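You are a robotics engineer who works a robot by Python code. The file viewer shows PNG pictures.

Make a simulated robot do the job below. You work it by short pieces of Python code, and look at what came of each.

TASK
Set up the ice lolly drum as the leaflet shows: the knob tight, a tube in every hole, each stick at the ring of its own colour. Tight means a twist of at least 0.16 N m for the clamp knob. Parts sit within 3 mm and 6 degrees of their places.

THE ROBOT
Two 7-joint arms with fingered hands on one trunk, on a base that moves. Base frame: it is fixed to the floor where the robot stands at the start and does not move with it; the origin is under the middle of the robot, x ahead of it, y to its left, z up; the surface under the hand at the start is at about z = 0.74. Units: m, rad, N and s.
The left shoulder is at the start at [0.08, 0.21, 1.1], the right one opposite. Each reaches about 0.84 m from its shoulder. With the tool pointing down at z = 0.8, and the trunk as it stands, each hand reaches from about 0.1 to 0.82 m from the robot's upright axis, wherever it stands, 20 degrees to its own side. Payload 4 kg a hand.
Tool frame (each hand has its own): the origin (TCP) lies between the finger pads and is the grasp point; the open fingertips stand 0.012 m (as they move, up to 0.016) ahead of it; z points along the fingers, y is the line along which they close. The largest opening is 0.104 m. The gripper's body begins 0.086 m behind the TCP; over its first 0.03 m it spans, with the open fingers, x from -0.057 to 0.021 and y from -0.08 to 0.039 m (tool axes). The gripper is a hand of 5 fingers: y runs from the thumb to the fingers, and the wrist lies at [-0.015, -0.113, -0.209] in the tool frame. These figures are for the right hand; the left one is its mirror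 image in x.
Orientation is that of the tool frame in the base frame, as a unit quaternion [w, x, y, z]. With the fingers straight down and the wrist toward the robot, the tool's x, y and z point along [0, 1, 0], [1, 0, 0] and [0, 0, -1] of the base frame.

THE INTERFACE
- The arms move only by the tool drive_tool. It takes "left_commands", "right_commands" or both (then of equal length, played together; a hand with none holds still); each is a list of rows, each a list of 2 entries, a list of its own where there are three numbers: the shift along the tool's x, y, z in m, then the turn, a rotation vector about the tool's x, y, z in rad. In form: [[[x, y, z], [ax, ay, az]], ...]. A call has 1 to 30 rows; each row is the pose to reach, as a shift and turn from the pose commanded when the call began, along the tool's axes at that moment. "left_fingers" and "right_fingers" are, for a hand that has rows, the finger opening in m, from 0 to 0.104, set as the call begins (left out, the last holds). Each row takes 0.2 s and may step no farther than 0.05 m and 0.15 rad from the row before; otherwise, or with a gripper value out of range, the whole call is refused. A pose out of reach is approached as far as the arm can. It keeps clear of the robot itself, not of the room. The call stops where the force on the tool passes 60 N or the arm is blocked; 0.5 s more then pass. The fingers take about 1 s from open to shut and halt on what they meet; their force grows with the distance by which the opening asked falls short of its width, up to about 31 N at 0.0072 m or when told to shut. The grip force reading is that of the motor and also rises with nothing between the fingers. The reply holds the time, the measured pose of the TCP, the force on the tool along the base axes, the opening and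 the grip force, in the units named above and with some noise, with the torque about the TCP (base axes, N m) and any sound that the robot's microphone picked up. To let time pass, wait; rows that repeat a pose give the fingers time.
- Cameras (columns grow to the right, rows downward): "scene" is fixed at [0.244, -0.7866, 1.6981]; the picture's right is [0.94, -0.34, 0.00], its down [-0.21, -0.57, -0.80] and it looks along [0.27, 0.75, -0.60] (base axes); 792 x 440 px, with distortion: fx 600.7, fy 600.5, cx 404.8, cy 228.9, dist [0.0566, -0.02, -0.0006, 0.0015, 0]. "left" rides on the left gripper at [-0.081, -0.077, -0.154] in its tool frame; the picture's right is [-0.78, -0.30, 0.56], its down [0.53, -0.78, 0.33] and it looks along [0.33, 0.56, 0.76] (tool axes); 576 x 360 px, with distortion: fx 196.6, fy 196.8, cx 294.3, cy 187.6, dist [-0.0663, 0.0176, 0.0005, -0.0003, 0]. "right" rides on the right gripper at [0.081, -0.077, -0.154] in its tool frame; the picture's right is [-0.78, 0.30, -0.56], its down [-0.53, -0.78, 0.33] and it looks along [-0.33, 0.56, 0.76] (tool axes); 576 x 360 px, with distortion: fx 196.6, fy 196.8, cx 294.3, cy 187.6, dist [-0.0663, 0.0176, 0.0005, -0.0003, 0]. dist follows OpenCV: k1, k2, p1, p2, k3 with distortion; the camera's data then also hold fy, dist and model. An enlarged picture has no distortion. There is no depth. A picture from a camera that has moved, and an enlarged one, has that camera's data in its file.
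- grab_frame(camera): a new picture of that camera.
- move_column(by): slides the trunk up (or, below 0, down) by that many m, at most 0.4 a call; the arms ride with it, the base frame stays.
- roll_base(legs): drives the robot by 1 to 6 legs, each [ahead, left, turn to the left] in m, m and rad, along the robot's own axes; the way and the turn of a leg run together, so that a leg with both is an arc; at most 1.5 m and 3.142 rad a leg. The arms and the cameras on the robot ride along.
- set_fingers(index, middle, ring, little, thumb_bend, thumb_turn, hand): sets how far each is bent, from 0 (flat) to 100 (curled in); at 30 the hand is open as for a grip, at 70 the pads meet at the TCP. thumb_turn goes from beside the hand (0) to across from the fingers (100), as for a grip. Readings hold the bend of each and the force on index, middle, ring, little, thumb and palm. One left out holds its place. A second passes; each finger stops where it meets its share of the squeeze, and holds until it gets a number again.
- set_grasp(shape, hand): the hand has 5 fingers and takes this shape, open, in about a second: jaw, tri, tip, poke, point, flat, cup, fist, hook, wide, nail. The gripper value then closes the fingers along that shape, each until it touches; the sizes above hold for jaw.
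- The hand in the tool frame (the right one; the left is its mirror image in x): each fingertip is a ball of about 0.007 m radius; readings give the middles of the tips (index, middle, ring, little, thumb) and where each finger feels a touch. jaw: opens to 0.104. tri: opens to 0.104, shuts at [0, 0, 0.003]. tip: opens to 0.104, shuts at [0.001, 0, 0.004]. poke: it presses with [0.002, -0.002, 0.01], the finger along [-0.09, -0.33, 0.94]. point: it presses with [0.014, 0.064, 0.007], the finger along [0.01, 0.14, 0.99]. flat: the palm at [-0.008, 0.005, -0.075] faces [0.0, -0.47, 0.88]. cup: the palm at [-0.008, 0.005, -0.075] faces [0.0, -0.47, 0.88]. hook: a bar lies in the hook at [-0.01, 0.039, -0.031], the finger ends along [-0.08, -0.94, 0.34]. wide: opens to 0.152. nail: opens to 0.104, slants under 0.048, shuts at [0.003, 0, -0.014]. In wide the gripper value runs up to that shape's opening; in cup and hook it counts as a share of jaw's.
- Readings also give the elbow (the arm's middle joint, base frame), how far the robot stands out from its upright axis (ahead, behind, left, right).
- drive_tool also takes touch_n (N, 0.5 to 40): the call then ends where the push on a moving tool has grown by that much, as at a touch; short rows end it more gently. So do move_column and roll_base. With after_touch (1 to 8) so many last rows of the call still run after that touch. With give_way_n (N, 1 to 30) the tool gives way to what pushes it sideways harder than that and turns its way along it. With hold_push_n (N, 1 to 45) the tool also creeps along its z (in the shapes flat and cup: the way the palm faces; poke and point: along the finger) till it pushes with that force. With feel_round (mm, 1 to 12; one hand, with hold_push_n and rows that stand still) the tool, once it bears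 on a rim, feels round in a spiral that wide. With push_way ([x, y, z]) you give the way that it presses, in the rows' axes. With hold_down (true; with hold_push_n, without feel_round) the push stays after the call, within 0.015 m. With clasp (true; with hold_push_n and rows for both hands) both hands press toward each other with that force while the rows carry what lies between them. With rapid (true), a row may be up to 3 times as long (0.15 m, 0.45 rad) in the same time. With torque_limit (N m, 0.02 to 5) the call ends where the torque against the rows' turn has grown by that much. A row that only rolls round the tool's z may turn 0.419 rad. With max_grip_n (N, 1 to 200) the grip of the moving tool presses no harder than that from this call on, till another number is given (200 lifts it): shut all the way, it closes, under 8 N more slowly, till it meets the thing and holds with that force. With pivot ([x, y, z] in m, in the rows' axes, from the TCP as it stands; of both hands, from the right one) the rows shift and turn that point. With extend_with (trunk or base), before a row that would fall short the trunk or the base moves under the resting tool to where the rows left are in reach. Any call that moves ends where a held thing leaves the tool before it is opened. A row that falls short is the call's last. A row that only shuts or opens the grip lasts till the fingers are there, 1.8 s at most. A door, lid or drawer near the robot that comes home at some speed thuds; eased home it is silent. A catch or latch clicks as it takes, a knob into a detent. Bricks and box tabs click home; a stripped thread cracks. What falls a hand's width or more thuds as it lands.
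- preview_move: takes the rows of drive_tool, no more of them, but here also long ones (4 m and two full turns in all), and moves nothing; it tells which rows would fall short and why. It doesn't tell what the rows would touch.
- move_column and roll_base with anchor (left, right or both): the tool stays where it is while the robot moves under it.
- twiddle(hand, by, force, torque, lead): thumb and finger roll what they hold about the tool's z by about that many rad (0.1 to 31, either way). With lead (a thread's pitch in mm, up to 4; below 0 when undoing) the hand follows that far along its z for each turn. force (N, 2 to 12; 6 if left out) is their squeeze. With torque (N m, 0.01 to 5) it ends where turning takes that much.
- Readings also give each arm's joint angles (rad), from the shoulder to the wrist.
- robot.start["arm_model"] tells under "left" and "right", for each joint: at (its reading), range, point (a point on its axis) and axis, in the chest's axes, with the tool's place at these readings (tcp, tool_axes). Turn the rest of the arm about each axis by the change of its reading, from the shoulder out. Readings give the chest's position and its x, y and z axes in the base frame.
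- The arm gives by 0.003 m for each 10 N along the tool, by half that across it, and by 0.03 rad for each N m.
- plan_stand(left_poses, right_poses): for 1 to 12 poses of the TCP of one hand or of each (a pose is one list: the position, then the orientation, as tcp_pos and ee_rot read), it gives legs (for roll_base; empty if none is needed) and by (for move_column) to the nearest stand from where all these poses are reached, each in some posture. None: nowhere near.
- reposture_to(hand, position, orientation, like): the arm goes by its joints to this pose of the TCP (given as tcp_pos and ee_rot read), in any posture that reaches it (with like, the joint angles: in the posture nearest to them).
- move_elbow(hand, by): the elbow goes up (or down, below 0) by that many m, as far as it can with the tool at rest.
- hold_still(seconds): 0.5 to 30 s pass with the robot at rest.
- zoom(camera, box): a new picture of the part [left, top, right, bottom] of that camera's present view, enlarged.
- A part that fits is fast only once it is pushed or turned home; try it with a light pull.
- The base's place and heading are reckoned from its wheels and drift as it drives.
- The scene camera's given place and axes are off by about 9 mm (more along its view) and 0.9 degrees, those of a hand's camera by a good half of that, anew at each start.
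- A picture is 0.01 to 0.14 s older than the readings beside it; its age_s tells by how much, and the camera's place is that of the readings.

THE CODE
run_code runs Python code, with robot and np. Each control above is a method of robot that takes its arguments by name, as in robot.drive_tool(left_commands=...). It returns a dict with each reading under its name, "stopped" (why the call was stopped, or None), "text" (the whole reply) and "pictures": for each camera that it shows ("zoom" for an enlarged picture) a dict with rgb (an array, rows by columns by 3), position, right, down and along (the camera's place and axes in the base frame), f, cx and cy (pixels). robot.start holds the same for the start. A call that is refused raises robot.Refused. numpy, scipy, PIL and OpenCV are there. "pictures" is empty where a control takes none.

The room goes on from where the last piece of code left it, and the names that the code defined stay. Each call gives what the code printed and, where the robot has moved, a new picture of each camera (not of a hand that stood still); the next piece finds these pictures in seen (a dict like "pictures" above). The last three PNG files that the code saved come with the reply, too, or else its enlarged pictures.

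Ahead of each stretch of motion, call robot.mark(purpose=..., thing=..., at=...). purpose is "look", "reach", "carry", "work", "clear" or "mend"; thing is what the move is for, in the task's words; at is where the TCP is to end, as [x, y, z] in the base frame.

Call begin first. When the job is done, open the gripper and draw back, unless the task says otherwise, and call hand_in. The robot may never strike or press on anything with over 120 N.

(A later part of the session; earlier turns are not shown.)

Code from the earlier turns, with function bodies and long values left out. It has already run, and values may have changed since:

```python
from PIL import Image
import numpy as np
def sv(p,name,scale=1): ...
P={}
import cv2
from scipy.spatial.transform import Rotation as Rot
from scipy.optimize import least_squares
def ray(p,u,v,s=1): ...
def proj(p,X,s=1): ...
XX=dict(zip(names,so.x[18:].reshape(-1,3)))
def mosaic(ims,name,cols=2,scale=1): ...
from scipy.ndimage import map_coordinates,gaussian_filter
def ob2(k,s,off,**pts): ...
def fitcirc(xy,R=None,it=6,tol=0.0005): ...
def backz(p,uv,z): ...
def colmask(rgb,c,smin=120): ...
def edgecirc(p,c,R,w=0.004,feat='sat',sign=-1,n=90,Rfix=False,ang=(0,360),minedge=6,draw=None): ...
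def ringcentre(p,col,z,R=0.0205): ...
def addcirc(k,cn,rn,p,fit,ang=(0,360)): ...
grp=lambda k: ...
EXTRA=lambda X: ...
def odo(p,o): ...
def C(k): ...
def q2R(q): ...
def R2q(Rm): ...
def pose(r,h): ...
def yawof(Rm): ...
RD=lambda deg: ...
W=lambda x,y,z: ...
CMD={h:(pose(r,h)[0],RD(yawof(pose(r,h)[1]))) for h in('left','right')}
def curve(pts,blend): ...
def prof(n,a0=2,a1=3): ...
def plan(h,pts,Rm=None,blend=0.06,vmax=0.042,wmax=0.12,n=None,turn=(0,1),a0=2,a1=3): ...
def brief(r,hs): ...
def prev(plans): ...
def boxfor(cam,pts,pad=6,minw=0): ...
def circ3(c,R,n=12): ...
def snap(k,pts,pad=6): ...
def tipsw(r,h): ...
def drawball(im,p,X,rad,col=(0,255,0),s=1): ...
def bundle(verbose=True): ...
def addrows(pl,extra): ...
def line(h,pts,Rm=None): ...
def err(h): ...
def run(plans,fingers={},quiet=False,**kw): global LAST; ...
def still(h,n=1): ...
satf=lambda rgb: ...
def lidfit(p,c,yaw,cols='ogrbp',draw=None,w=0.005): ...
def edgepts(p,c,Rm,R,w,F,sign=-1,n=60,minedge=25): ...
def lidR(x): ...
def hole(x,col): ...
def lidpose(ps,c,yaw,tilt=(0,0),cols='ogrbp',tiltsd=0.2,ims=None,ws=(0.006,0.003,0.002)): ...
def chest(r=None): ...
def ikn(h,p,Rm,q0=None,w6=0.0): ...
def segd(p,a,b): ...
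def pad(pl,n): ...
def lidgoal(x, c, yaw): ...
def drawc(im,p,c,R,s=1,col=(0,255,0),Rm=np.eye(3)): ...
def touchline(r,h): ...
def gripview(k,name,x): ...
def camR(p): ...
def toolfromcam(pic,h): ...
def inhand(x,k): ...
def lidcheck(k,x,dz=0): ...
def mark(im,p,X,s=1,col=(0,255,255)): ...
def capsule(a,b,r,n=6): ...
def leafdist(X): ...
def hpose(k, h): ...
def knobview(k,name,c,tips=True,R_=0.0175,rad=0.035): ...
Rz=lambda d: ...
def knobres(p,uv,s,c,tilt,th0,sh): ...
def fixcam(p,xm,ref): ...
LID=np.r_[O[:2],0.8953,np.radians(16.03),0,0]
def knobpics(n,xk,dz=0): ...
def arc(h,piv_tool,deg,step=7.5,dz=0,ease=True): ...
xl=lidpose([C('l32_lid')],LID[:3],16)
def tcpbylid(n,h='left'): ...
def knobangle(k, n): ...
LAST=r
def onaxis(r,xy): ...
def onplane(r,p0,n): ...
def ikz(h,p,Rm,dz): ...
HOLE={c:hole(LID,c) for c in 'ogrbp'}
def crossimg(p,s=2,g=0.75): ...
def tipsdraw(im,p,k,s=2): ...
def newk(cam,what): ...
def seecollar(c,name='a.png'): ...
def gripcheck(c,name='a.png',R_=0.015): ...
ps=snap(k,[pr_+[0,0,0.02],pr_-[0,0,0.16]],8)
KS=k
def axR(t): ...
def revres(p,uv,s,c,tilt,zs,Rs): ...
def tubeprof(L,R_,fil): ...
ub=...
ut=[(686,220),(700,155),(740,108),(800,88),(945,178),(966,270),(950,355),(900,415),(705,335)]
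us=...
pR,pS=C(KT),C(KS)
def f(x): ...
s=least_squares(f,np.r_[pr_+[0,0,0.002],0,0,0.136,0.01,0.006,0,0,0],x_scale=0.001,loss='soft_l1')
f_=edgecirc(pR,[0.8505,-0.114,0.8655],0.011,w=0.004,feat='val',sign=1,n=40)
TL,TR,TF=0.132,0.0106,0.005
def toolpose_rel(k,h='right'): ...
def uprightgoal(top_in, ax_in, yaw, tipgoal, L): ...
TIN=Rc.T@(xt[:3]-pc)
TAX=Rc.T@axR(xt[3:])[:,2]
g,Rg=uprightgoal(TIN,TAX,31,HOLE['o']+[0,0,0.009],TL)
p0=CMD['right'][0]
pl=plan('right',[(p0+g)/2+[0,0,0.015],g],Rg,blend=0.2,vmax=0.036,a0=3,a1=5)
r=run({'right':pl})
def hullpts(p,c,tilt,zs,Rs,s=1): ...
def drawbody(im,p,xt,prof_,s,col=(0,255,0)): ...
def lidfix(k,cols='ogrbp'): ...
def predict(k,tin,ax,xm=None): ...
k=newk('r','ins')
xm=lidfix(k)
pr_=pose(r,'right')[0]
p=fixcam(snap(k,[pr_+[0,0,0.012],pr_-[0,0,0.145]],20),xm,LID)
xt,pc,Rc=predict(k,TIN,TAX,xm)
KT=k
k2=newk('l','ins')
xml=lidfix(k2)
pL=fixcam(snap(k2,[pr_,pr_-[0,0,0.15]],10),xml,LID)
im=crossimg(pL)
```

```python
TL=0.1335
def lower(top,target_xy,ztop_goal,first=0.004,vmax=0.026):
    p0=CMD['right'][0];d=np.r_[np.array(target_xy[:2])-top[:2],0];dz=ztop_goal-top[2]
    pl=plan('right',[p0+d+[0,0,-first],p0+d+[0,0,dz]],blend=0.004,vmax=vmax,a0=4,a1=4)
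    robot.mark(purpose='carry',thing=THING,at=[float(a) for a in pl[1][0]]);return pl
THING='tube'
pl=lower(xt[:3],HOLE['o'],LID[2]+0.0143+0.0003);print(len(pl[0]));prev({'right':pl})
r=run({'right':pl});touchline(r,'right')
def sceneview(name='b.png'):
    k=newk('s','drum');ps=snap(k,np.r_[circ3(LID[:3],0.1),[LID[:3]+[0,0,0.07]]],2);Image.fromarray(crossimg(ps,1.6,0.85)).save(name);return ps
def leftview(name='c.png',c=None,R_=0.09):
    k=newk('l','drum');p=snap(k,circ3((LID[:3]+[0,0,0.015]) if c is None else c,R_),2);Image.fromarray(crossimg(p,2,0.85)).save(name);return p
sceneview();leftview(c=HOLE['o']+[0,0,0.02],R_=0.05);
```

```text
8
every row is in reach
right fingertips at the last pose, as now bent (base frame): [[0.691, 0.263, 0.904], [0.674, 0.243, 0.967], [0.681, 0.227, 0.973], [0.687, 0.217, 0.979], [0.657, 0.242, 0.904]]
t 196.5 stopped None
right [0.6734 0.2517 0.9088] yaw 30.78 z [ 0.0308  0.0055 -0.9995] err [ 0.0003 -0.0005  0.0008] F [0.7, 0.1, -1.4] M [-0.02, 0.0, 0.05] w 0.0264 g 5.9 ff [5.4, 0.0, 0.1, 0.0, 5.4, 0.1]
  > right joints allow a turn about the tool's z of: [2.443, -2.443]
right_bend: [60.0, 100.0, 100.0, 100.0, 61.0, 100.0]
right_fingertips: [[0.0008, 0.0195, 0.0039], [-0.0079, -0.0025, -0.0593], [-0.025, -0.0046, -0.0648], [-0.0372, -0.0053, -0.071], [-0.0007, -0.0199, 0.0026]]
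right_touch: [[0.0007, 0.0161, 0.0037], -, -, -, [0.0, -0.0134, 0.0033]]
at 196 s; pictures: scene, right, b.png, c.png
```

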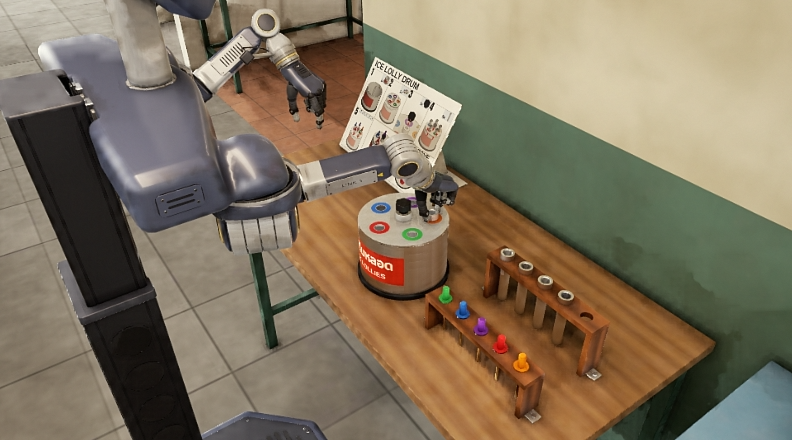

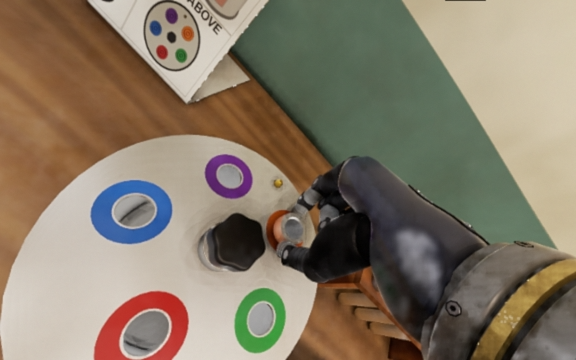

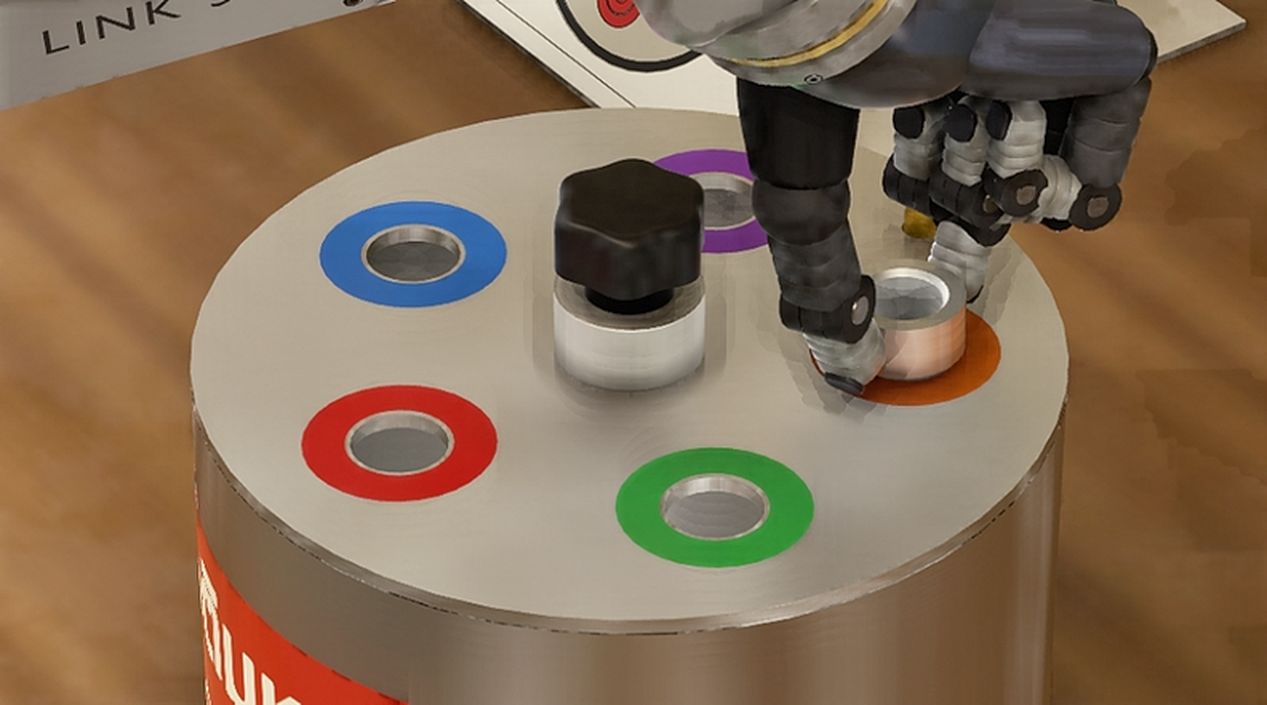

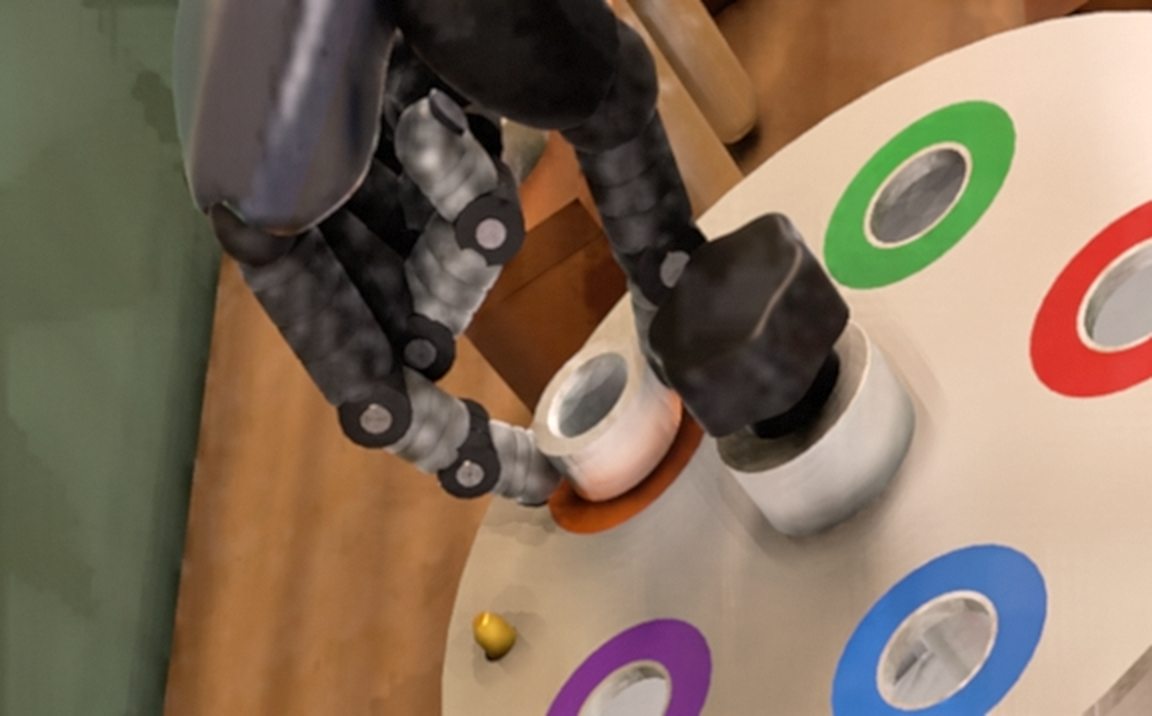

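```python
p0=CMD['right'][0]
r=run({'right':line('right',[p0-[0,0,0.0022]])})
def leave_and_reach(nxt,yaw,open_=0.046,zc=0.975,hover=0.03,up=0.03):
    p0=CMD['right'][0];tg=np.array(nxt)+[0,0,hover]
    robot.mark(purpose='clear',thing=THING,at=[float(a) for a in p0+[0,0,up]])
    run({'right':still('right')},{'right':open_},quiet=True)
    pl=plan('right',[np.r_[p0[:2],zc],np.r_[tg[:2],max(zc-0.02,tg[2]+0.03)],tg],RD(yaw),blend=[zc-p0[2]-up,0.06],vmax=0.042,turn=(0.15,0.9),a0=2,a1=4)
    t=robot.preview_move(right_commands=pl[0])['text'].split('\n')[0]
    if 'every row' not in t:print(t);return None
    robot.mark(purpose='reach',thing=NEXTTHING,at=[float(a) for a in nxt])
    return run({'right':pl})
NEXTTHING='tube'
for n in('t1','t2','t3','t4'):XX[n][:2]+=[0.0012,-0.0005]
r=leave_and_reach(XX['t4'],16)
rel=seecollar(XX['t4']);sceneview();
```

```text
t 197.1 stopped None
right [0.6724 0.2506 0.9058] yaw 30.78 z [ 0.0308  0.0055 -0.9995] err [-0.0007 -0.0016  0.    ] F [0.0, -0.1, 2.0] M [0.0, 0.06, 0.02] w 0.0264 g 6.1 ff [5.4, 0.0, 0.1, 0.0, 7.6, 0.0]
  > right joints allow a turn about the tool's z of: [2.443, -2.443]
t 201.9 stopped None
right [ 0.8341 -0.0619  0.9083] yaw 16.10 z [ 0.0012  0.0016 -1.    ] err [-0.0003 -0.0011 -0.0015] F [-0.3, -0.3, -0.5] M [0.01, 0.0, -0.01] w 0.0472 g 0.1 ff [0.0, 0.0, 0.1, 0.0, 0.1, 0.1]
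  > right joints allow a turn about the tool's z of: [2.094, -1.222]
collar (array([ 0.8346, -0.062 ,  0.88  ]), np.float64(0.014913313523181598), np.float64(1.0)) cam tcp [ 0.8346 -0.063   0.9088] read [ 0.8341 -0.0619  0.9083] rel [-0.0001  0.0009 -0.0288]
at 202 s; pictures: scene, right, a.png, b.png
```

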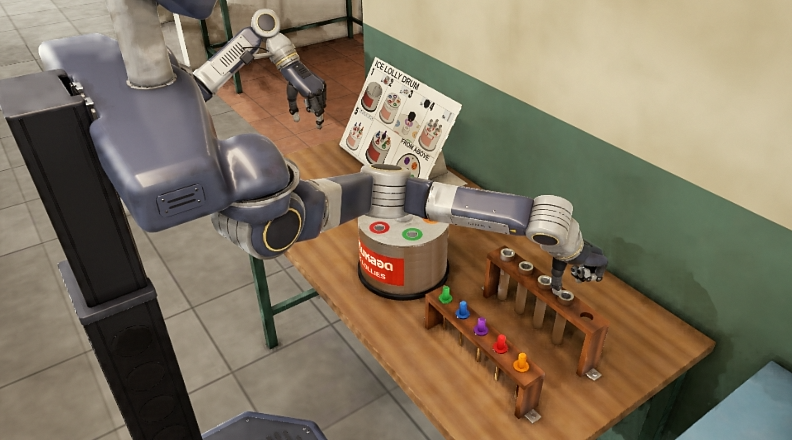

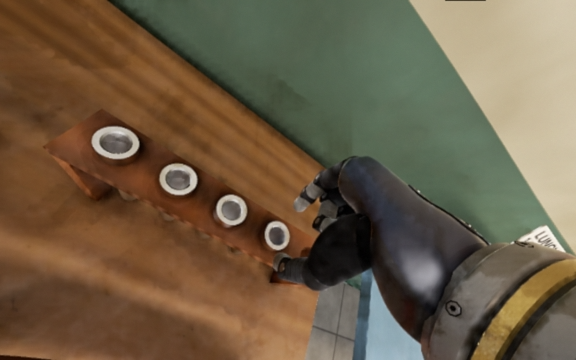

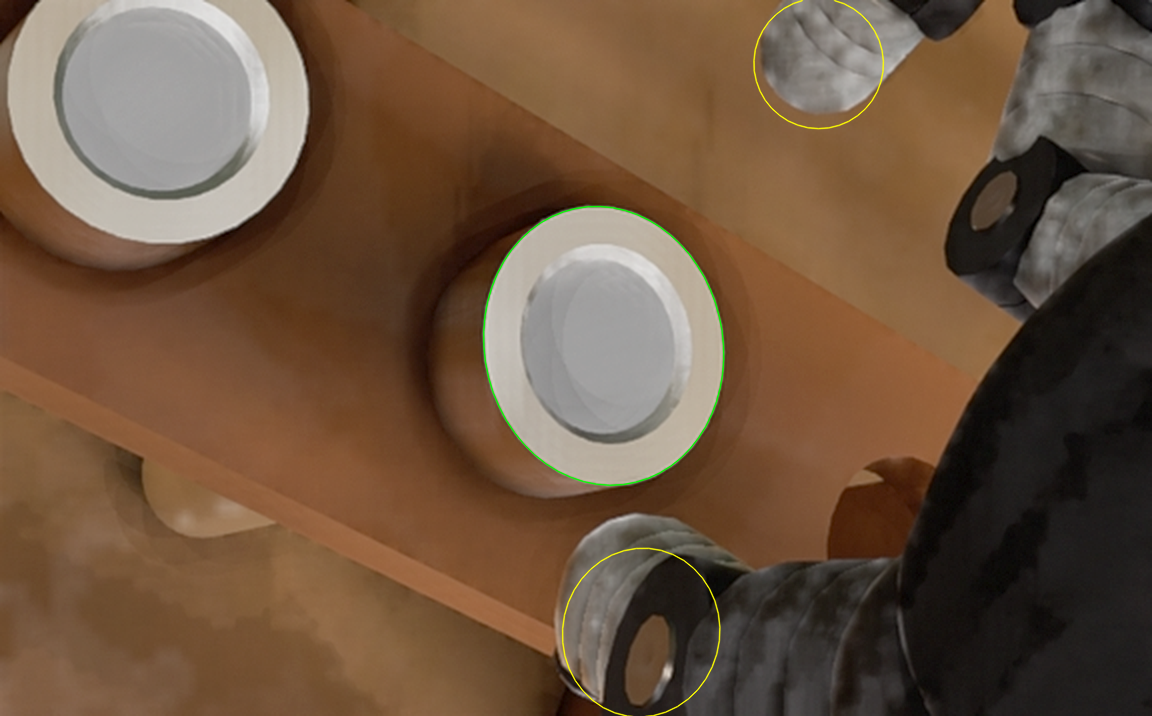

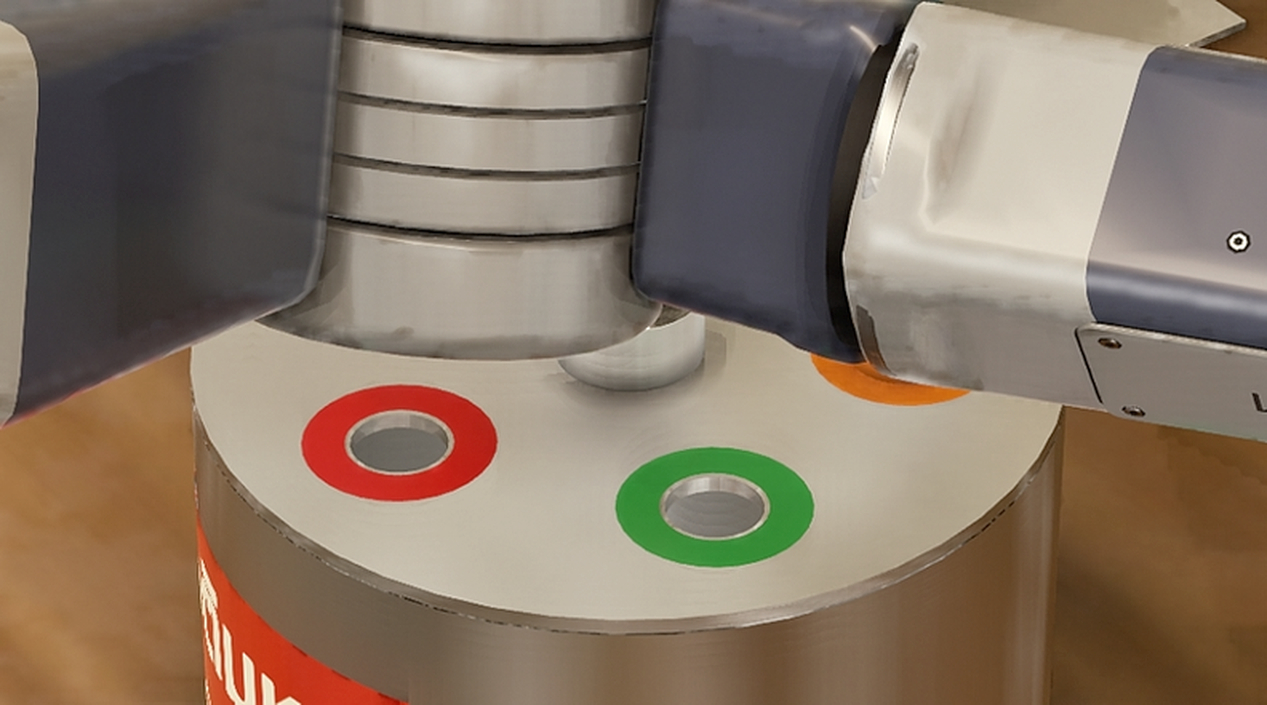

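```python
def grasp(rel,dz,grip):
    p0=CMD['right'][0];tg=p0+rel+[0,0,dz]
    robot.mark(purpose='reach',thing=THING,at=[float(a) for a in tg])
    run({'right':plan('right',[np.r_[tg[:2],tg[2]+0.012],tg],blend=0.01,vmax=0.012,a0=1,a1=2)},quiet=True)
    r=run({'right':still('right')},{'right':0.0},max_grip_n=grip);touchline(r,'right');return r
def carry(g,Rg,zout,zc,via=None,vmax=0.036,vup=0.026):
    p0,R0=CMD['right']
    pts=[np.r_[p0[:2],zc]]+([np.r_[via[:2],zc]] if via is not None else [])+[np.r_[g[:2],max(zc,g[2]+0.002)],g]
    bl=[zc-zout]+([0.08] if via is not None else [])+[max(zc-g[2],0.002)]
    out,s=curve([p0]+pts,bl);pl=plan('right',pts,Rg,blend=bl,vmax=vmax,turn=((zout-p0[2])/s[-1],0.95),a0=4,a1=5)
    t=robot.preview_move(right_commands=pl[0])['text'].split('\n')[0]
    if 'every row' not in t:print(t);return None
    robot.mark(purpose='carry',thing=THING,at=[float(a) for a in g]);r=run({'right':pl});touchline(r,'right');return r
def silh_edges(p,xt,zs,Rs,keep,w=9,step=6):
    hp=hullpts(p,xt[:3],xt[3:5],zs,Rs).astype(float);hp=np.r_[hp,hp[:1]]
    s=np.r_[0,np.cumsum(np.linalg.norm(np.diff(hp,axis=0),axis=1))];t=np.arange(0,s[-1],step)
    at=lambda t:np.stack([np.interp(t%s[-1],s,hp[:,i]) for i in(0,1)],1)
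    q=at(t);tn=at(t+2)-at(t-2);tn/=np.linalg.norm(tn,axis=1)[:,None];n=np.stack([tn[:,1],-tn[:,0]],1)
    n*=np.sign(((q-hp.mean(0))*n).sum(1))[:,None]
    im=np.stack([gaussian_filter(p['rgb'][...,i].astype(float),0.7) for i in range(3)]);out=[];off=np.linspace(-w,w,int(4*w)+1)
    for a,b,c in zip(q,n,tn):
        if not keep(a) or not(w<a[0]<im.shape[2]-w and w<a[1]<im.shape[1]-w):continue
        pr=np.mean([[map_coordinates(ch,[a[1]+off*b[1]+j*c[1],a[0]+off*b[0]+j*c[0]],order=1) for ch in im] for j in(-2,0,2)],0)
        g=np.linalg.norm(np.gradient(pr,axis=1),axis=0);j=g[1:-1].argmax()+1
        if g[j]>2.5:
            lo,hi=max(j-2,0),min(j+3,len(off));out.append(a+b*(g[lo:hi]**2*off[lo:hi]).sum()/(g[lo:hi]**2).sum())
    return np.array(out).reshape(-1,2)
def tubefit(views,xt,ws=(12,6,3)):
    zs,Rs=tubeprof(TL,TR,TF);idx=np.r_[0,np.arange(len(zs)-26,len(zs),3),len(zs)-1];x0=xt.copy();x=xt.copy()
    pR=views[0];g=gaussian_filter(pR['rgb'].astype(float).min(2),0.8)
    for w in ws:
        E=[]
        for p in views:
            a=proj(p,x[:3]-axR(x[3:])[:,2]*0.05);b=proj(p,x[:3]-axR(x[3:])[:,2]*TL);d=(b-a)/np.linalg.norm(b-a)
            E.append(silh_edges(p,x,zs[idx],Rs[idx],lambda q:(q-a)@d>0,w=w if p is pR else w*0.7))
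        et=edgepts(pR,x[:3],axR(x[3:]),0.0102,0.0028 if w>6 else 0.0014,g,sign=-1,n=40,minedge=12)
        def f(x):
            r=[revres(p,e,1,x[:3],x[3:5],zs[::3],Rs[::3])/(0.0003 if p is pR else 0.0006) for p,e in zip(views,E) if len(e)]
            return np.concatenate(r+[revres(pR,et,1,x[:3],x[3:5],np.array([0.]),0.0102)/0.0003,(x[:3]-x0[:3])/[0.002,0.002,0.0006]*2])
        s=least_squares(f,x,x_scale=0.001,loss='cauchy',f_scale=2 if w>6 else 1,max_nfev=20);x=s.x
    return x,E,et
def hovercheck(col,tin,tax):
    k=newk('r','ins');xm=lidfix(k);pr_=pose(LAST,'right')[0]
    p=fixcam(snap(k,[pr_+[0,0,0.012],pr_-[0,0,0.145]],20),xm,LID);x0,pc,Rc=predict(k,tin,tax,xm)
    x,E,et=tubefit([p],x0)
    tip=x[:3]-axR(x[3:])[:,2]*TL;print('top',x[:3],'tilt',np.degrees(x[3:]),'tip - hole',tip-HOLE[col],'top in hand',Rc.T@(x[:3]-pc),'axis in hand',Rc.T@axR(x[3:])[:,2],'tcp',pc,pr_)
    im=crossimg(p);drawbody(im,p,x,tubeprof(TL,TR,TF),2);drawc(im,p,x[:3],0.015,2,Rm=axR(x[3:]));drawc(im,p,HOLE[col],0.013,2,col=(0,255,255))
    for u,v in np.r_[E[0],et]:cv2.circle(im,(int(u*2+.5),int(v*2+.5)),2,(255,0,0),-1)
    Image.fromarray(im).save('a.png')
    ks=newk('s','ins');ps=snap(ks,[x[:3]+[0,0,0.01],HOLE[col]-[0,0,0.02]],3);im=crossimg(ps,1,0.85);drawbody(im,ps,x,tubeprof(TL,TR,TF),1)
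    kl=newk('l','ins');pL=fixcam(snap(kl,[x[:3],HOLE[col]-[0,0,0.01]],8),xml,LID);im2=crossimg(pL,1.232,0.85);drawbody(im2,pL,x,tubeprof(TL,TR,TF),1.232)
    mosaic([im,im2],'b.png',2);return x,pc,Rc
r=grasp(rel,-0.002,6)
g,Rg=uprightgoal(TIN,TAX,11,HOLE['p']+[0,0,0.01],TL)
r=carry(g,Rg,1.025,1.066,via=W(0.075,-0.03,0))
xt,pc,Rc=hovercheck('p',TIN,TAX)
```

```text
t 204.8 stopped None
right [ 0.8358 -0.0617  0.8779] yaw 16.01 z [-0.0016  0.0012 -1.    ] err [ 0.0014 -0.0018 -0.001 ] F [-0.7, 0.1, -0.2] M [-0.01, 0.0, 0.0] w 0.0271 g 5.9 ff [5.2, 0.0, 0.1, 0.0, 5.2, 0.0]
  > right joints allow a turn about the tool's z of: [2.094, -1.222]
right_bend: [60.0, 96.0, 98.0, 100.0, 60.0, 100.0]
right_fingertips: [[-0.0001, 0.0198, 0.0041], [-0.0072, -0.0041, -0.0519], [-0.0251, -0.0074, -0.0601], [-0.0362, -0.0087, -0.0657], [0.0004, -0.0211, 0.0038]]
right_touch: [[0.0005, 0.0142, 0.0041], -, -, -, [-0.0011, -0.0161, 0.0032]]
t 209.7 stopped None
right [0.6532 0.3256 1.0356] yaw 11.04 z [ 0.0287 -0.0029 -0.9996] err [ 0.0022  0.0005 -0.0008] F [0.0, -0.8, -0.4] M [0.0, -0.02, 0.01] w 0.0275 g 5.9 ff [4.8, 0.0, 0.0, 0.0, 4.8, 0.1]
  > right joints allow a turn about the tool's z of: [1.396, -2.443]
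right_bend: [60.0, 100.0, 100.0, 100.0, 59.0, 100.0]
right_fingertips: [[-0.0001, 0.0198, 0.0041], [-0.0076, -0.0024, -0.058], [-0.0249, -0.0047, -0.0645], [-0.0372, -0.0048, -0.071], [0.0004, -0.0211, 0.0038]]
right_touch: [[0.0003, 0.0151, 0.0046], -, -, -, [0.0009, -0.0157, 0.003]]
lid [0.6117 0.2757 0.8925] yaw 15.87 tilt [-0.0173  0.4811] med res mm 0.118 [('o', 35), ('g', 52), ('r', 43), ('b', 60), ('p', 47)]
top [0.6496 0.3266 1.0439] tilt [-0.3384 -1.5782] tip - hole [ 0.0004 -0.0007  0.0152] top in hand [ 0.0028 -0.001  -0.0061] axis in hand [-0.      0.0025 -1.    ] tcp [0.6514 0.3241 1.0379] [0.6532 0.3256 1.0356]
at 210 s; pictures: scene, right, a.png, b.png
```

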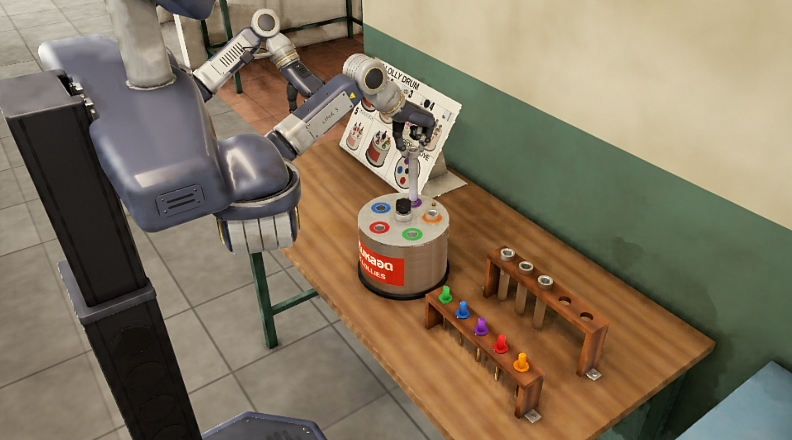

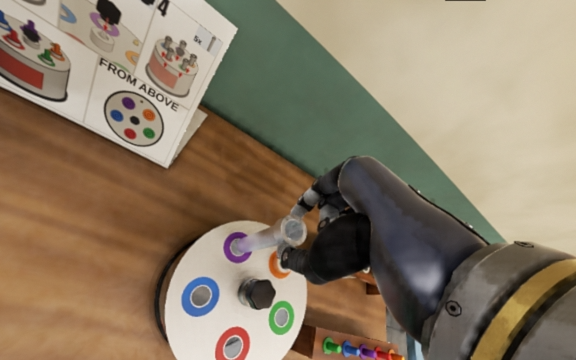

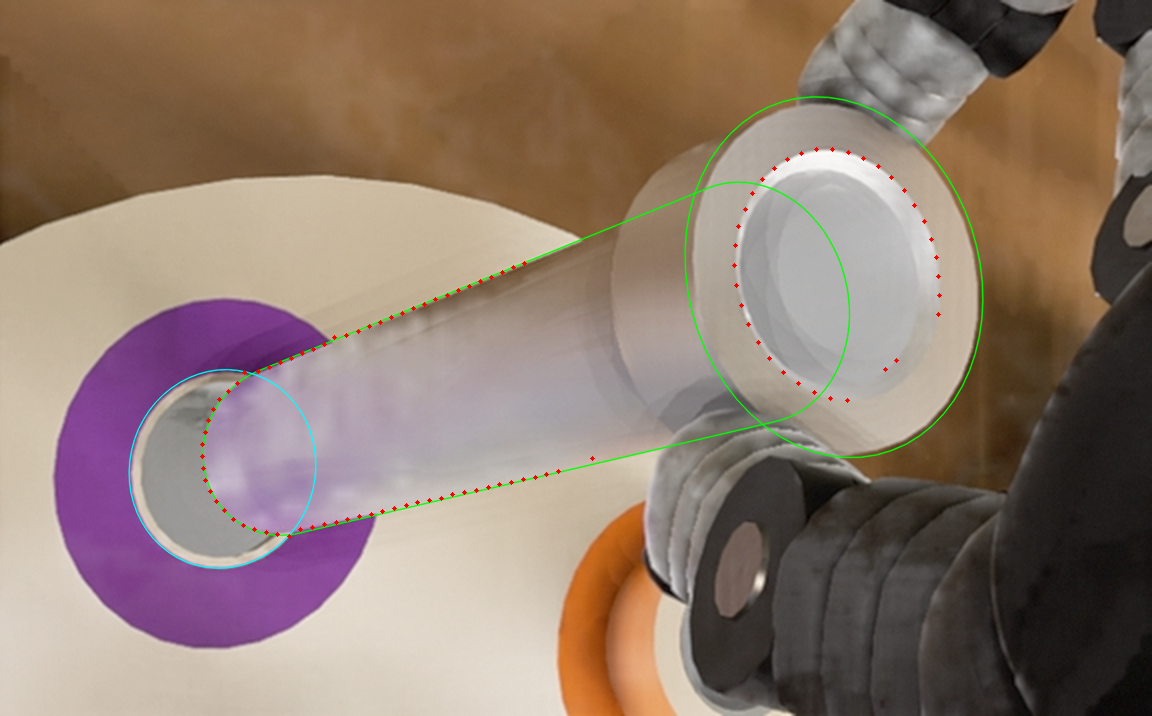

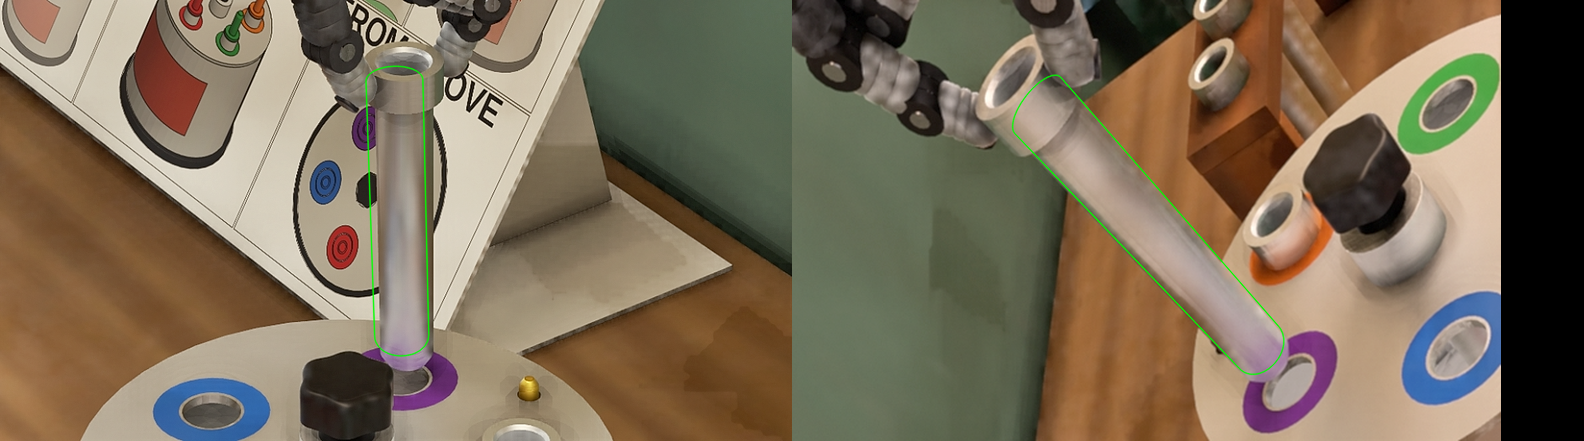

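```python
def tubefit(views,xt,ws=(12,6,3),RC=0.0106):
    zs,Rs=tubeprof(TL,TR,TF);idx=np.r_[0,np.arange(len(zs)-26,len(zs),3),len(zs)-1];x0=xt.copy();x=xt.copy()
    pR=views[0];g=gaussian_filter(pR['rgb'].astype(float).min(2),0.8)
    for w in ws:
        E=[]
        for p in views:
            a=proj(p,x[:3]-axR(x[3:])[:,2]*(0.05 if p is pR else 0.03));b=proj(p,x[:3]-axR(x[3:])[:,2]*TL);d=(b-a)/np.linalg.norm(b-a)
            E.append(silh_edges(p,x,zs[idx],Rs[idx],lambda q:(q-a)@d>0,w=w))
        et=edgepts(pR,x[:3],axR(x[3:]),RC,0.0028 if w>6 else 0.0014,g,sign=-1,n=40,minedge=12)
        def f(x):
            r=[revres(p,e,1,x[:3],x[3:5],zs[::3],Rs[::3])/(0.0003 if p is pR else 0.0008) for p,e in zip(views,E) if len(e)]
            return np.concatenate(r+[revres(pR,et,1,x[:3],x[3:5],np.array([0.]),RC)/0.0003,np.full(30,(x[2]-x0[2])/0.0006)])
        s=least_squares(f,x,x_scale=0.001,loss='cauchy',f_scale=2 if w>6 else 1,max_nfev=20);x=s.x
    return x,E,et
def hovercheck(col,tin,tax,scene=True):
    k=newk('r','ins');xm=lidfix(k);pr_=pose(LAST,'right')[0]
    p=fixcam(snap(k,[pr_+[0,0,0.012],pr_-[0,0,0.145]],20),xm,LID);x0,pc,Rc=predict(k,tin,tax,xm)
    x,E,et=tubefit([p],x0)
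    ks=newk('s','ins');ps=snap(ks,[x[:3]+[0,0,0.01],HOLE[col]-[0,0,0.02]],3)
    if scene:x,E,et=tubefit([p,ps],x,ws=(7,4,3))
    tip=x[:3]-axR(x[3:])[:,2]*TL;print('top',x[:3],'tilt',np.degrees(x[3:]),'tip - hole',tip-HOLE[col],'top in hand',Rc.T@(x[:3]-pc),'axis in hand',Rc.T@axR(x[3:])[:,2],'tcp',pc,pr_)
    im=crossimg(p);drawbody(im,p,x,tubeprof(TL,TR,TF),2);drawc(im,p,x[:3],0.015,2,Rm=axR(x[3:]));drawc(im,p,HOLE[col],0.013,2,col=(0,255,255))
    for u,v in np.r_[E[0],et]:cv2.circle(im,(int(u*2+.5),int(v*2+.5)),2,(255,0,0),-1)
    Image.fromarray(im).save('a.png')
    im=crossimg(ps,1,0.85);drawbody(im,ps,x,tubeprof(TL,TR,TF),1)
    kl=newk('l','ins');pL=fixcam(snap(kl,[x[:3],HOLE[col]-[0,0,0.01]],8),xml,LID);im2=crossimg(pL,1.232,0.85);drawbody(im2,pL,x,tubeprof(TL,TR,TF),1.232)
    mosaic([im,im2],'b.png',2);return x,pc,Rc
xt,pc,Rc=hovercheck('p',TIN,TAX)
```

```text
lid [0.6117 0.2757 0.8925] yaw 15.87 tilt [-0.018   0.5392] med res mm 0.119 [('o', 35), ('g', 51), ('r', 43), ('b', 60), ('p', 47)]
top [0.6521 0.3248 1.0401] tilt [ 0.0231 -1.145 ] tip - hole [ 0.0018 -0.0017  0.0113] top in hand [ 0.0005  0.0009 -0.0021] axis in hand [-0.0077  0.0086 -0.9999] tcp [0.6514 0.3241 1.0379] [0.6532 0.3256 1.0356]
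at 210 s; pictures: a.png, b.png
```

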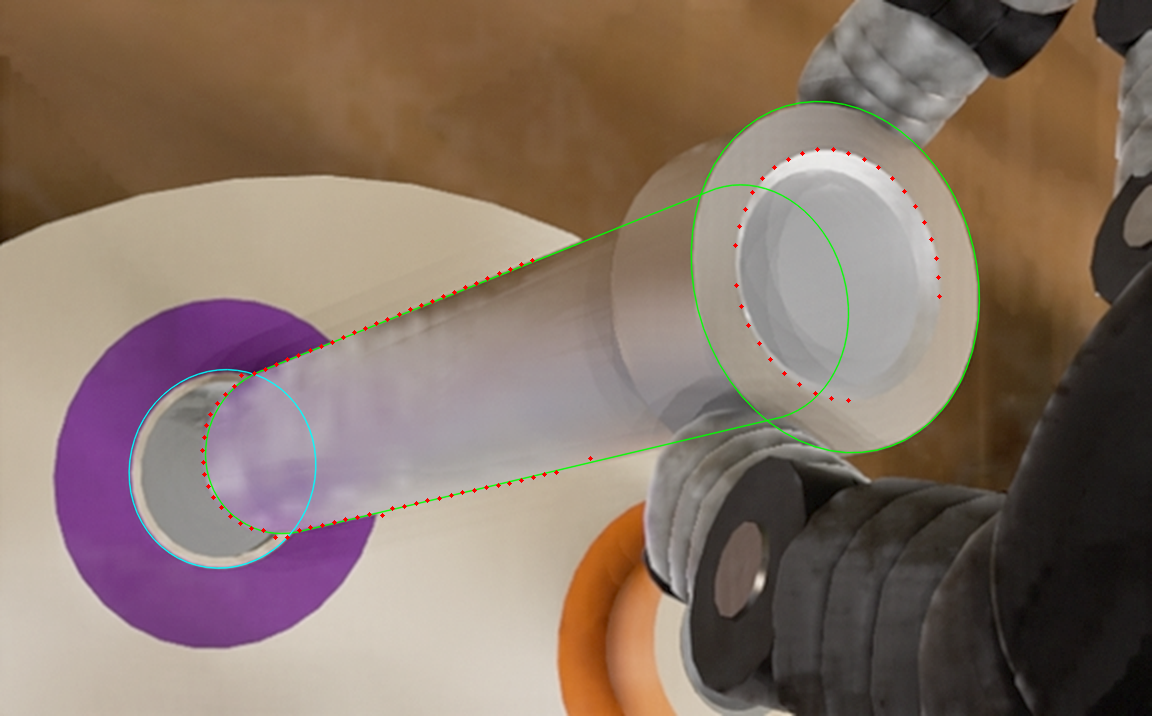

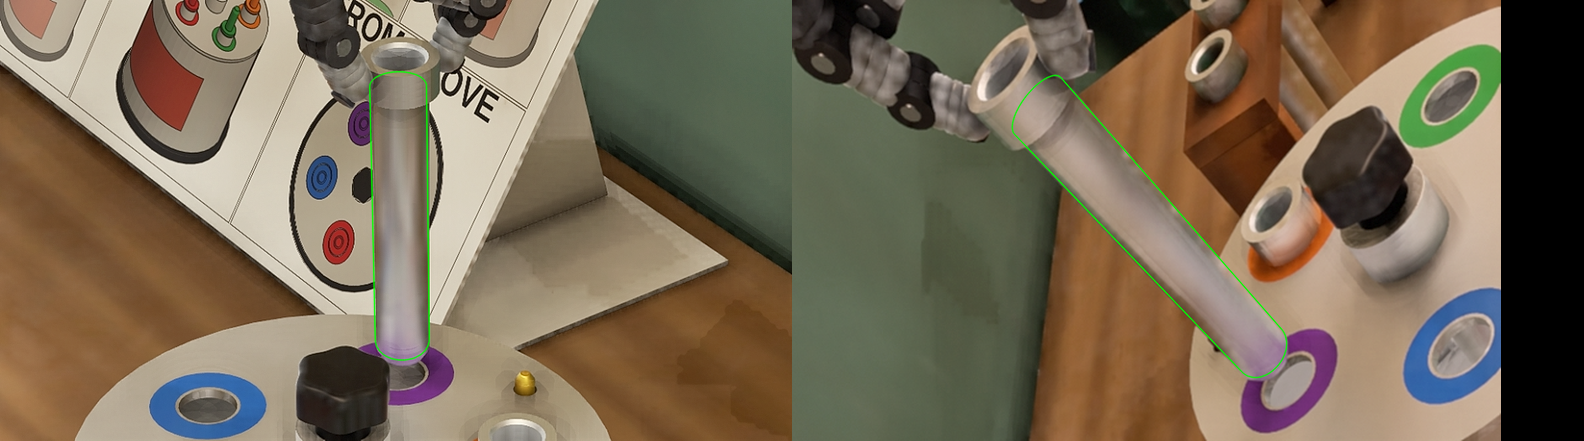

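```python
def lower(xt,pc,target_xy,zcmd,first=0.005,vmax=0.026):
    p0,R0=CMD['right'];dR=axR(xt[3:]).T
    top=xt[:3];newtcp=np.r_[target_xy[:2],top[2]]+dR@(pc-top);d=newtcp-pc;d[2]=0
    L=p0[2]-zcmd
    pl=plan('right',[p0+d+[0,0,-first],np.r_[(p0+d)[:2],zcmd]],dR@R0,blend=0.003,vmax=vmax,a0=4,a1=4,turn=(0,min(1,(first+0.002)/L)))
    t=robot.preview_move(right_commands=pl[0])['text'].split('\n')[0]
    if 'every row' not in t:print(t);return None
    robot.mark(purpose='carry',thing=THING,at=[float(a) for a in pl[1][0]]);r=run({'right':pl});touchline(r,'right');return r
r=lower(xt,pc,HOLE['p'],0.9063)
sceneview();leftview(c=HOLE['p']+[0,0,0.02],R_=0.05);
```

```text
t 212.1 stopped None
right [0.6522 0.3258 0.9046] yaw 11.12 z [ 0.0115 -0.0017 -0.9999] err [ 0.0004 -0.0011 -0.0017] F [0.5, 0.3, 1.6] M [0.03, 0.01, -0.02] w 0.0275 g 5.8 ff [5.3, 0.1, 0.0, 0.1, 5.5, 0.1]
  > right joints allow a turn about the tool's z of: [1.396, -2.443]
right_bend: [60.0, 100.0, 100.0, 100.0, 59.0, 100.0]
right_fingertips: [[-0.0001, 0.0198, 0.0041], [-0.0076, -0.0024, -0.058], [-0.0251, -0.0038, -0.0652], [-0.0372, -0.0048, -0.071], [0.0004, -0.0211, 0.0038]]
right_touch: [[0.0006, 0.015, 0.0042], -, -, -, [-0.0003, -0.0153, 0.0029]]
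at 212 s; pictures: scene, right, b.png, c.png
```

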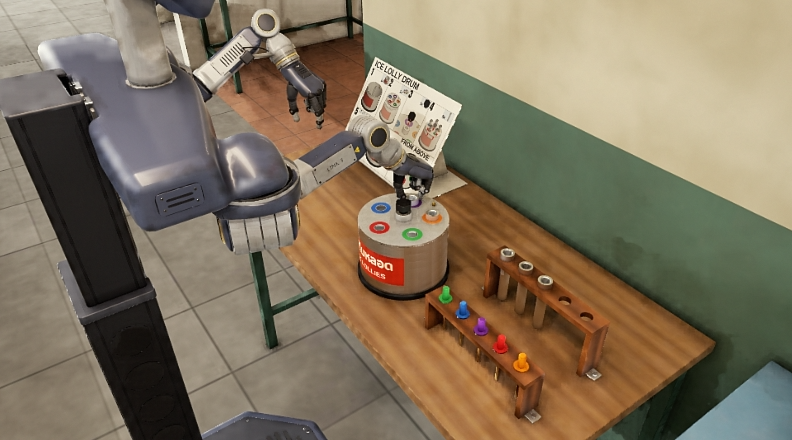

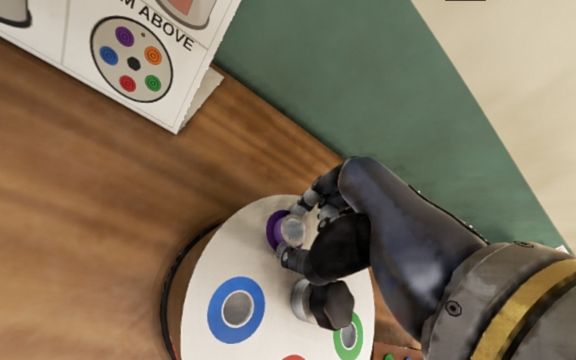

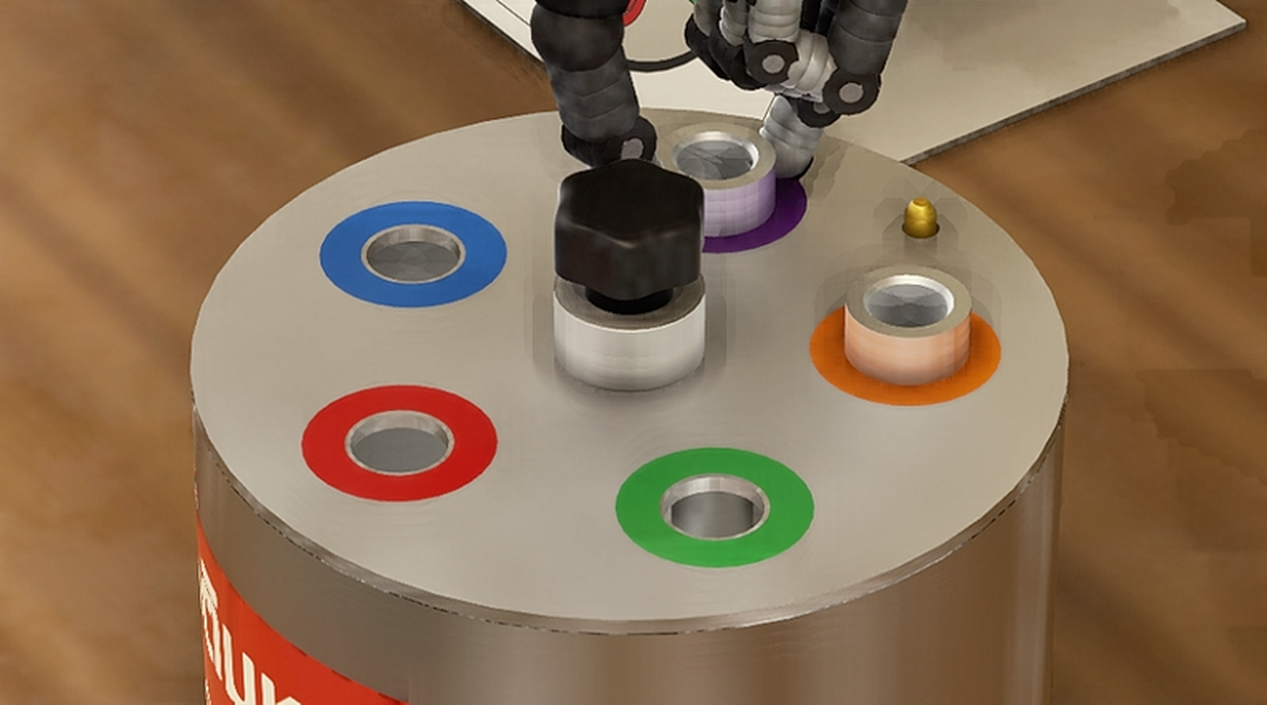

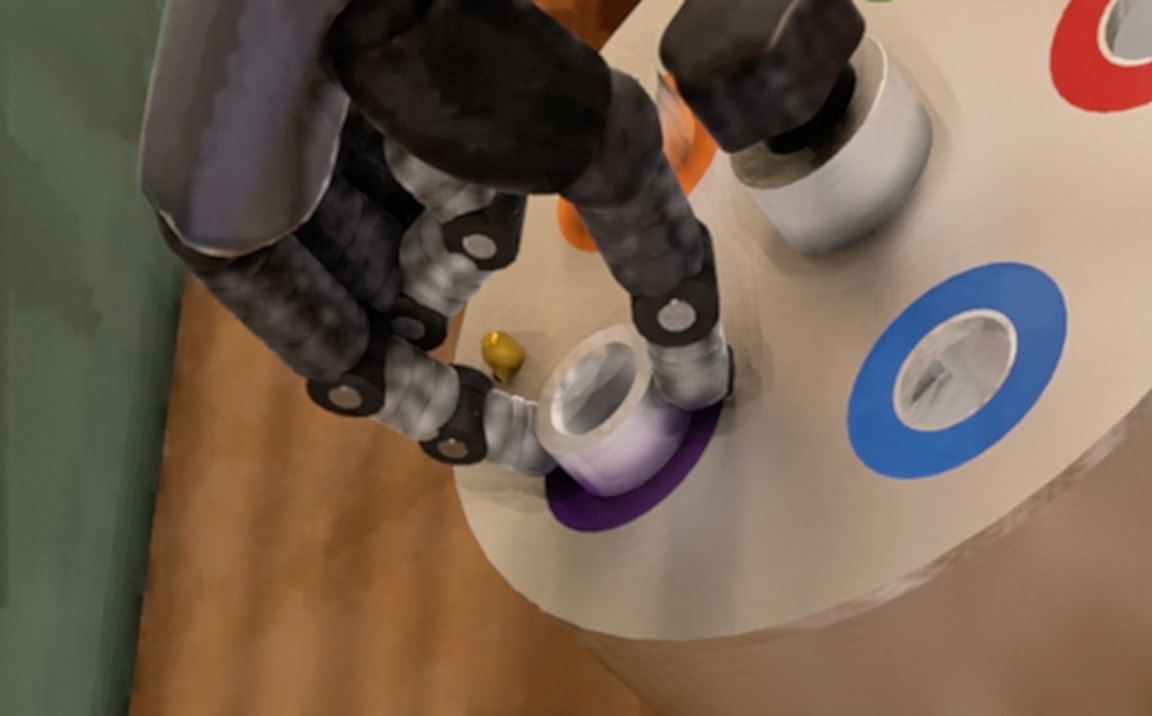

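```python
TIN=np.array([0.0007,0.0015,-0.0022]);TAX=np.array([-0.009,0.018,-1.]);TAX/=np.linalg.norm(TAX);TL=0.1345
r=leave_and_reach(XX['t3'],34,open_=0.045,zc=0.992,up=0.045)
rel=seecollar(XX['t3'],'c.png')
assert np.abs(rel[:2]).max()<0.005
r=grasp(rel,-0.002,6)
assert 0.022<r['right_gripper_width']<0.031
g,Rg=uprightgoal(TIN,TAX,58,HOLE['b']+[0,0,0.01],TL)
p0,R0=CMD['right']
# pass behind the knob, over the orange and purple collars
def tipclear(pl,L=0.133):
    p0,R0=CMD['right'];pts=np.array([p0]+[p0+R0@np.array(a) for a,b in pl[0]])-[0,0,L]
    pp=np.concatenate([np.linspace(pts[i],pts[i+1],6) for i in range(len(pts)-1)]);return pp
r=carry(g,Rg,1.028,1.092)
xt,pc,Rc=hovercheck('b',TIN,TAX)
```

```text
t 216.9 stopped None
right [ 0.8203 -0.009   0.9096] yaw 33.90 z [-0.0009 -0.0018 -1.    ] err [ 0.0008 -0.0002 -0.0002] F [-0.1, 0.4, -0.2] M [-0.04, 0.0, -0.04] w 0.0453 g 0.1 ff [0.0, 0.0, 0.0, 0.0, 0.0, 0.1]
  > right joints allow a turn about the tool's z of: [2.443, -1.222]
collar (array([ 0.8202, -0.0085,  0.8797]), np.float64(0.014887185359392768), np.float64(1.0)) cam tcp [ 0.8205 -0.0101  0.9093] read [ 0.8203 -0.009   0.9096] rel [-0.0003  0.0016 -0.0296]
t 219.9 stopped None
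right [ 0.8185 -0.0093  0.8788] yaw 33.79 z [-0.0045  0.0001 -1.    ] err [-0.0007 -0.0021  0.0006] F [-1.1, 0.3, -0.4] M [0.01, -0.03, 0.02] w 0.0254 g 5.7 ff [5.3, 0.0, 0.0, 0.1, 5.3, 0.0]
  > right joints allow a turn about the tool's z of: [2.443, -1.222]
right_bend: [61.0, 97.0, 99.0, 100.0, 59.0, 100.0]
right_fingertips: [[-0.0002, 0.0183, 0.0037], [-0.0078, -0.0039, -0.0533], [-0.0247, -0.0065, -0.0605], [-0.0361, -0.0079, -0.0661], [-0.0002, -0.0218, 0.0033]]
right_touch: [[0.0014, 0.0133, 0.0043], -, -, -, [0.0004, -0.0157, 0.0029]]
t 224.9 stopped None
right [0.5772 0.3267 1.0375] yaw 57.74 z [ 0.0165  0.0139 -0.9998] err [ 0.002  -0.0009 -0.0001] F [1.3, -0.3, -0.7] M [0.03, 0.01, -0.02] w 0.0254 g 5.6 ff [5.6, 0.0, 0.1, 0.0, 5.5, 0.1]
  > right joints allow a turn about the tool's z of: [2.443, -2.094]
right_bend: [61.0, 100.0, 100.0, 100.0, 59.0, 100.0]
right_fingertips: [[-0.0002, 0.0183, 0.0037], [-0.008, -0.0026, -0.0584], [-0.0258, -0.0043, -0.066], [-0.0376, -0.0051, -0.0712], [-0.0002, -0.0218, 0.0033]]
right_touch: [[0.0004, 0.0136, 0.0039], -, -, -, [-0.0013, -0.0155, 0.0032]]
lid [0.6111 0.2746 0.892 ] yaw 15.81 tilt [-0.3488  0.2847] med res mm 0.128 [('o', 27), ('g', 58), ('r', 60), ('b', 48)]
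top [0.5762 0.3255 1.0408] tilt [ 0.7043 -0.9253] tip - hole [ 0.0031 -0.0021  0.011 ] top in hand [-0.0001 -0.     -0.002 ] axis in hand [ 0.001   0.0021 -1.    ] tcp [0.5762 0.3256 1.0388] [0.5772 0.3267 1.0375]
at 225 s; pictures: scene, right, c.png, a.png, b.png
```

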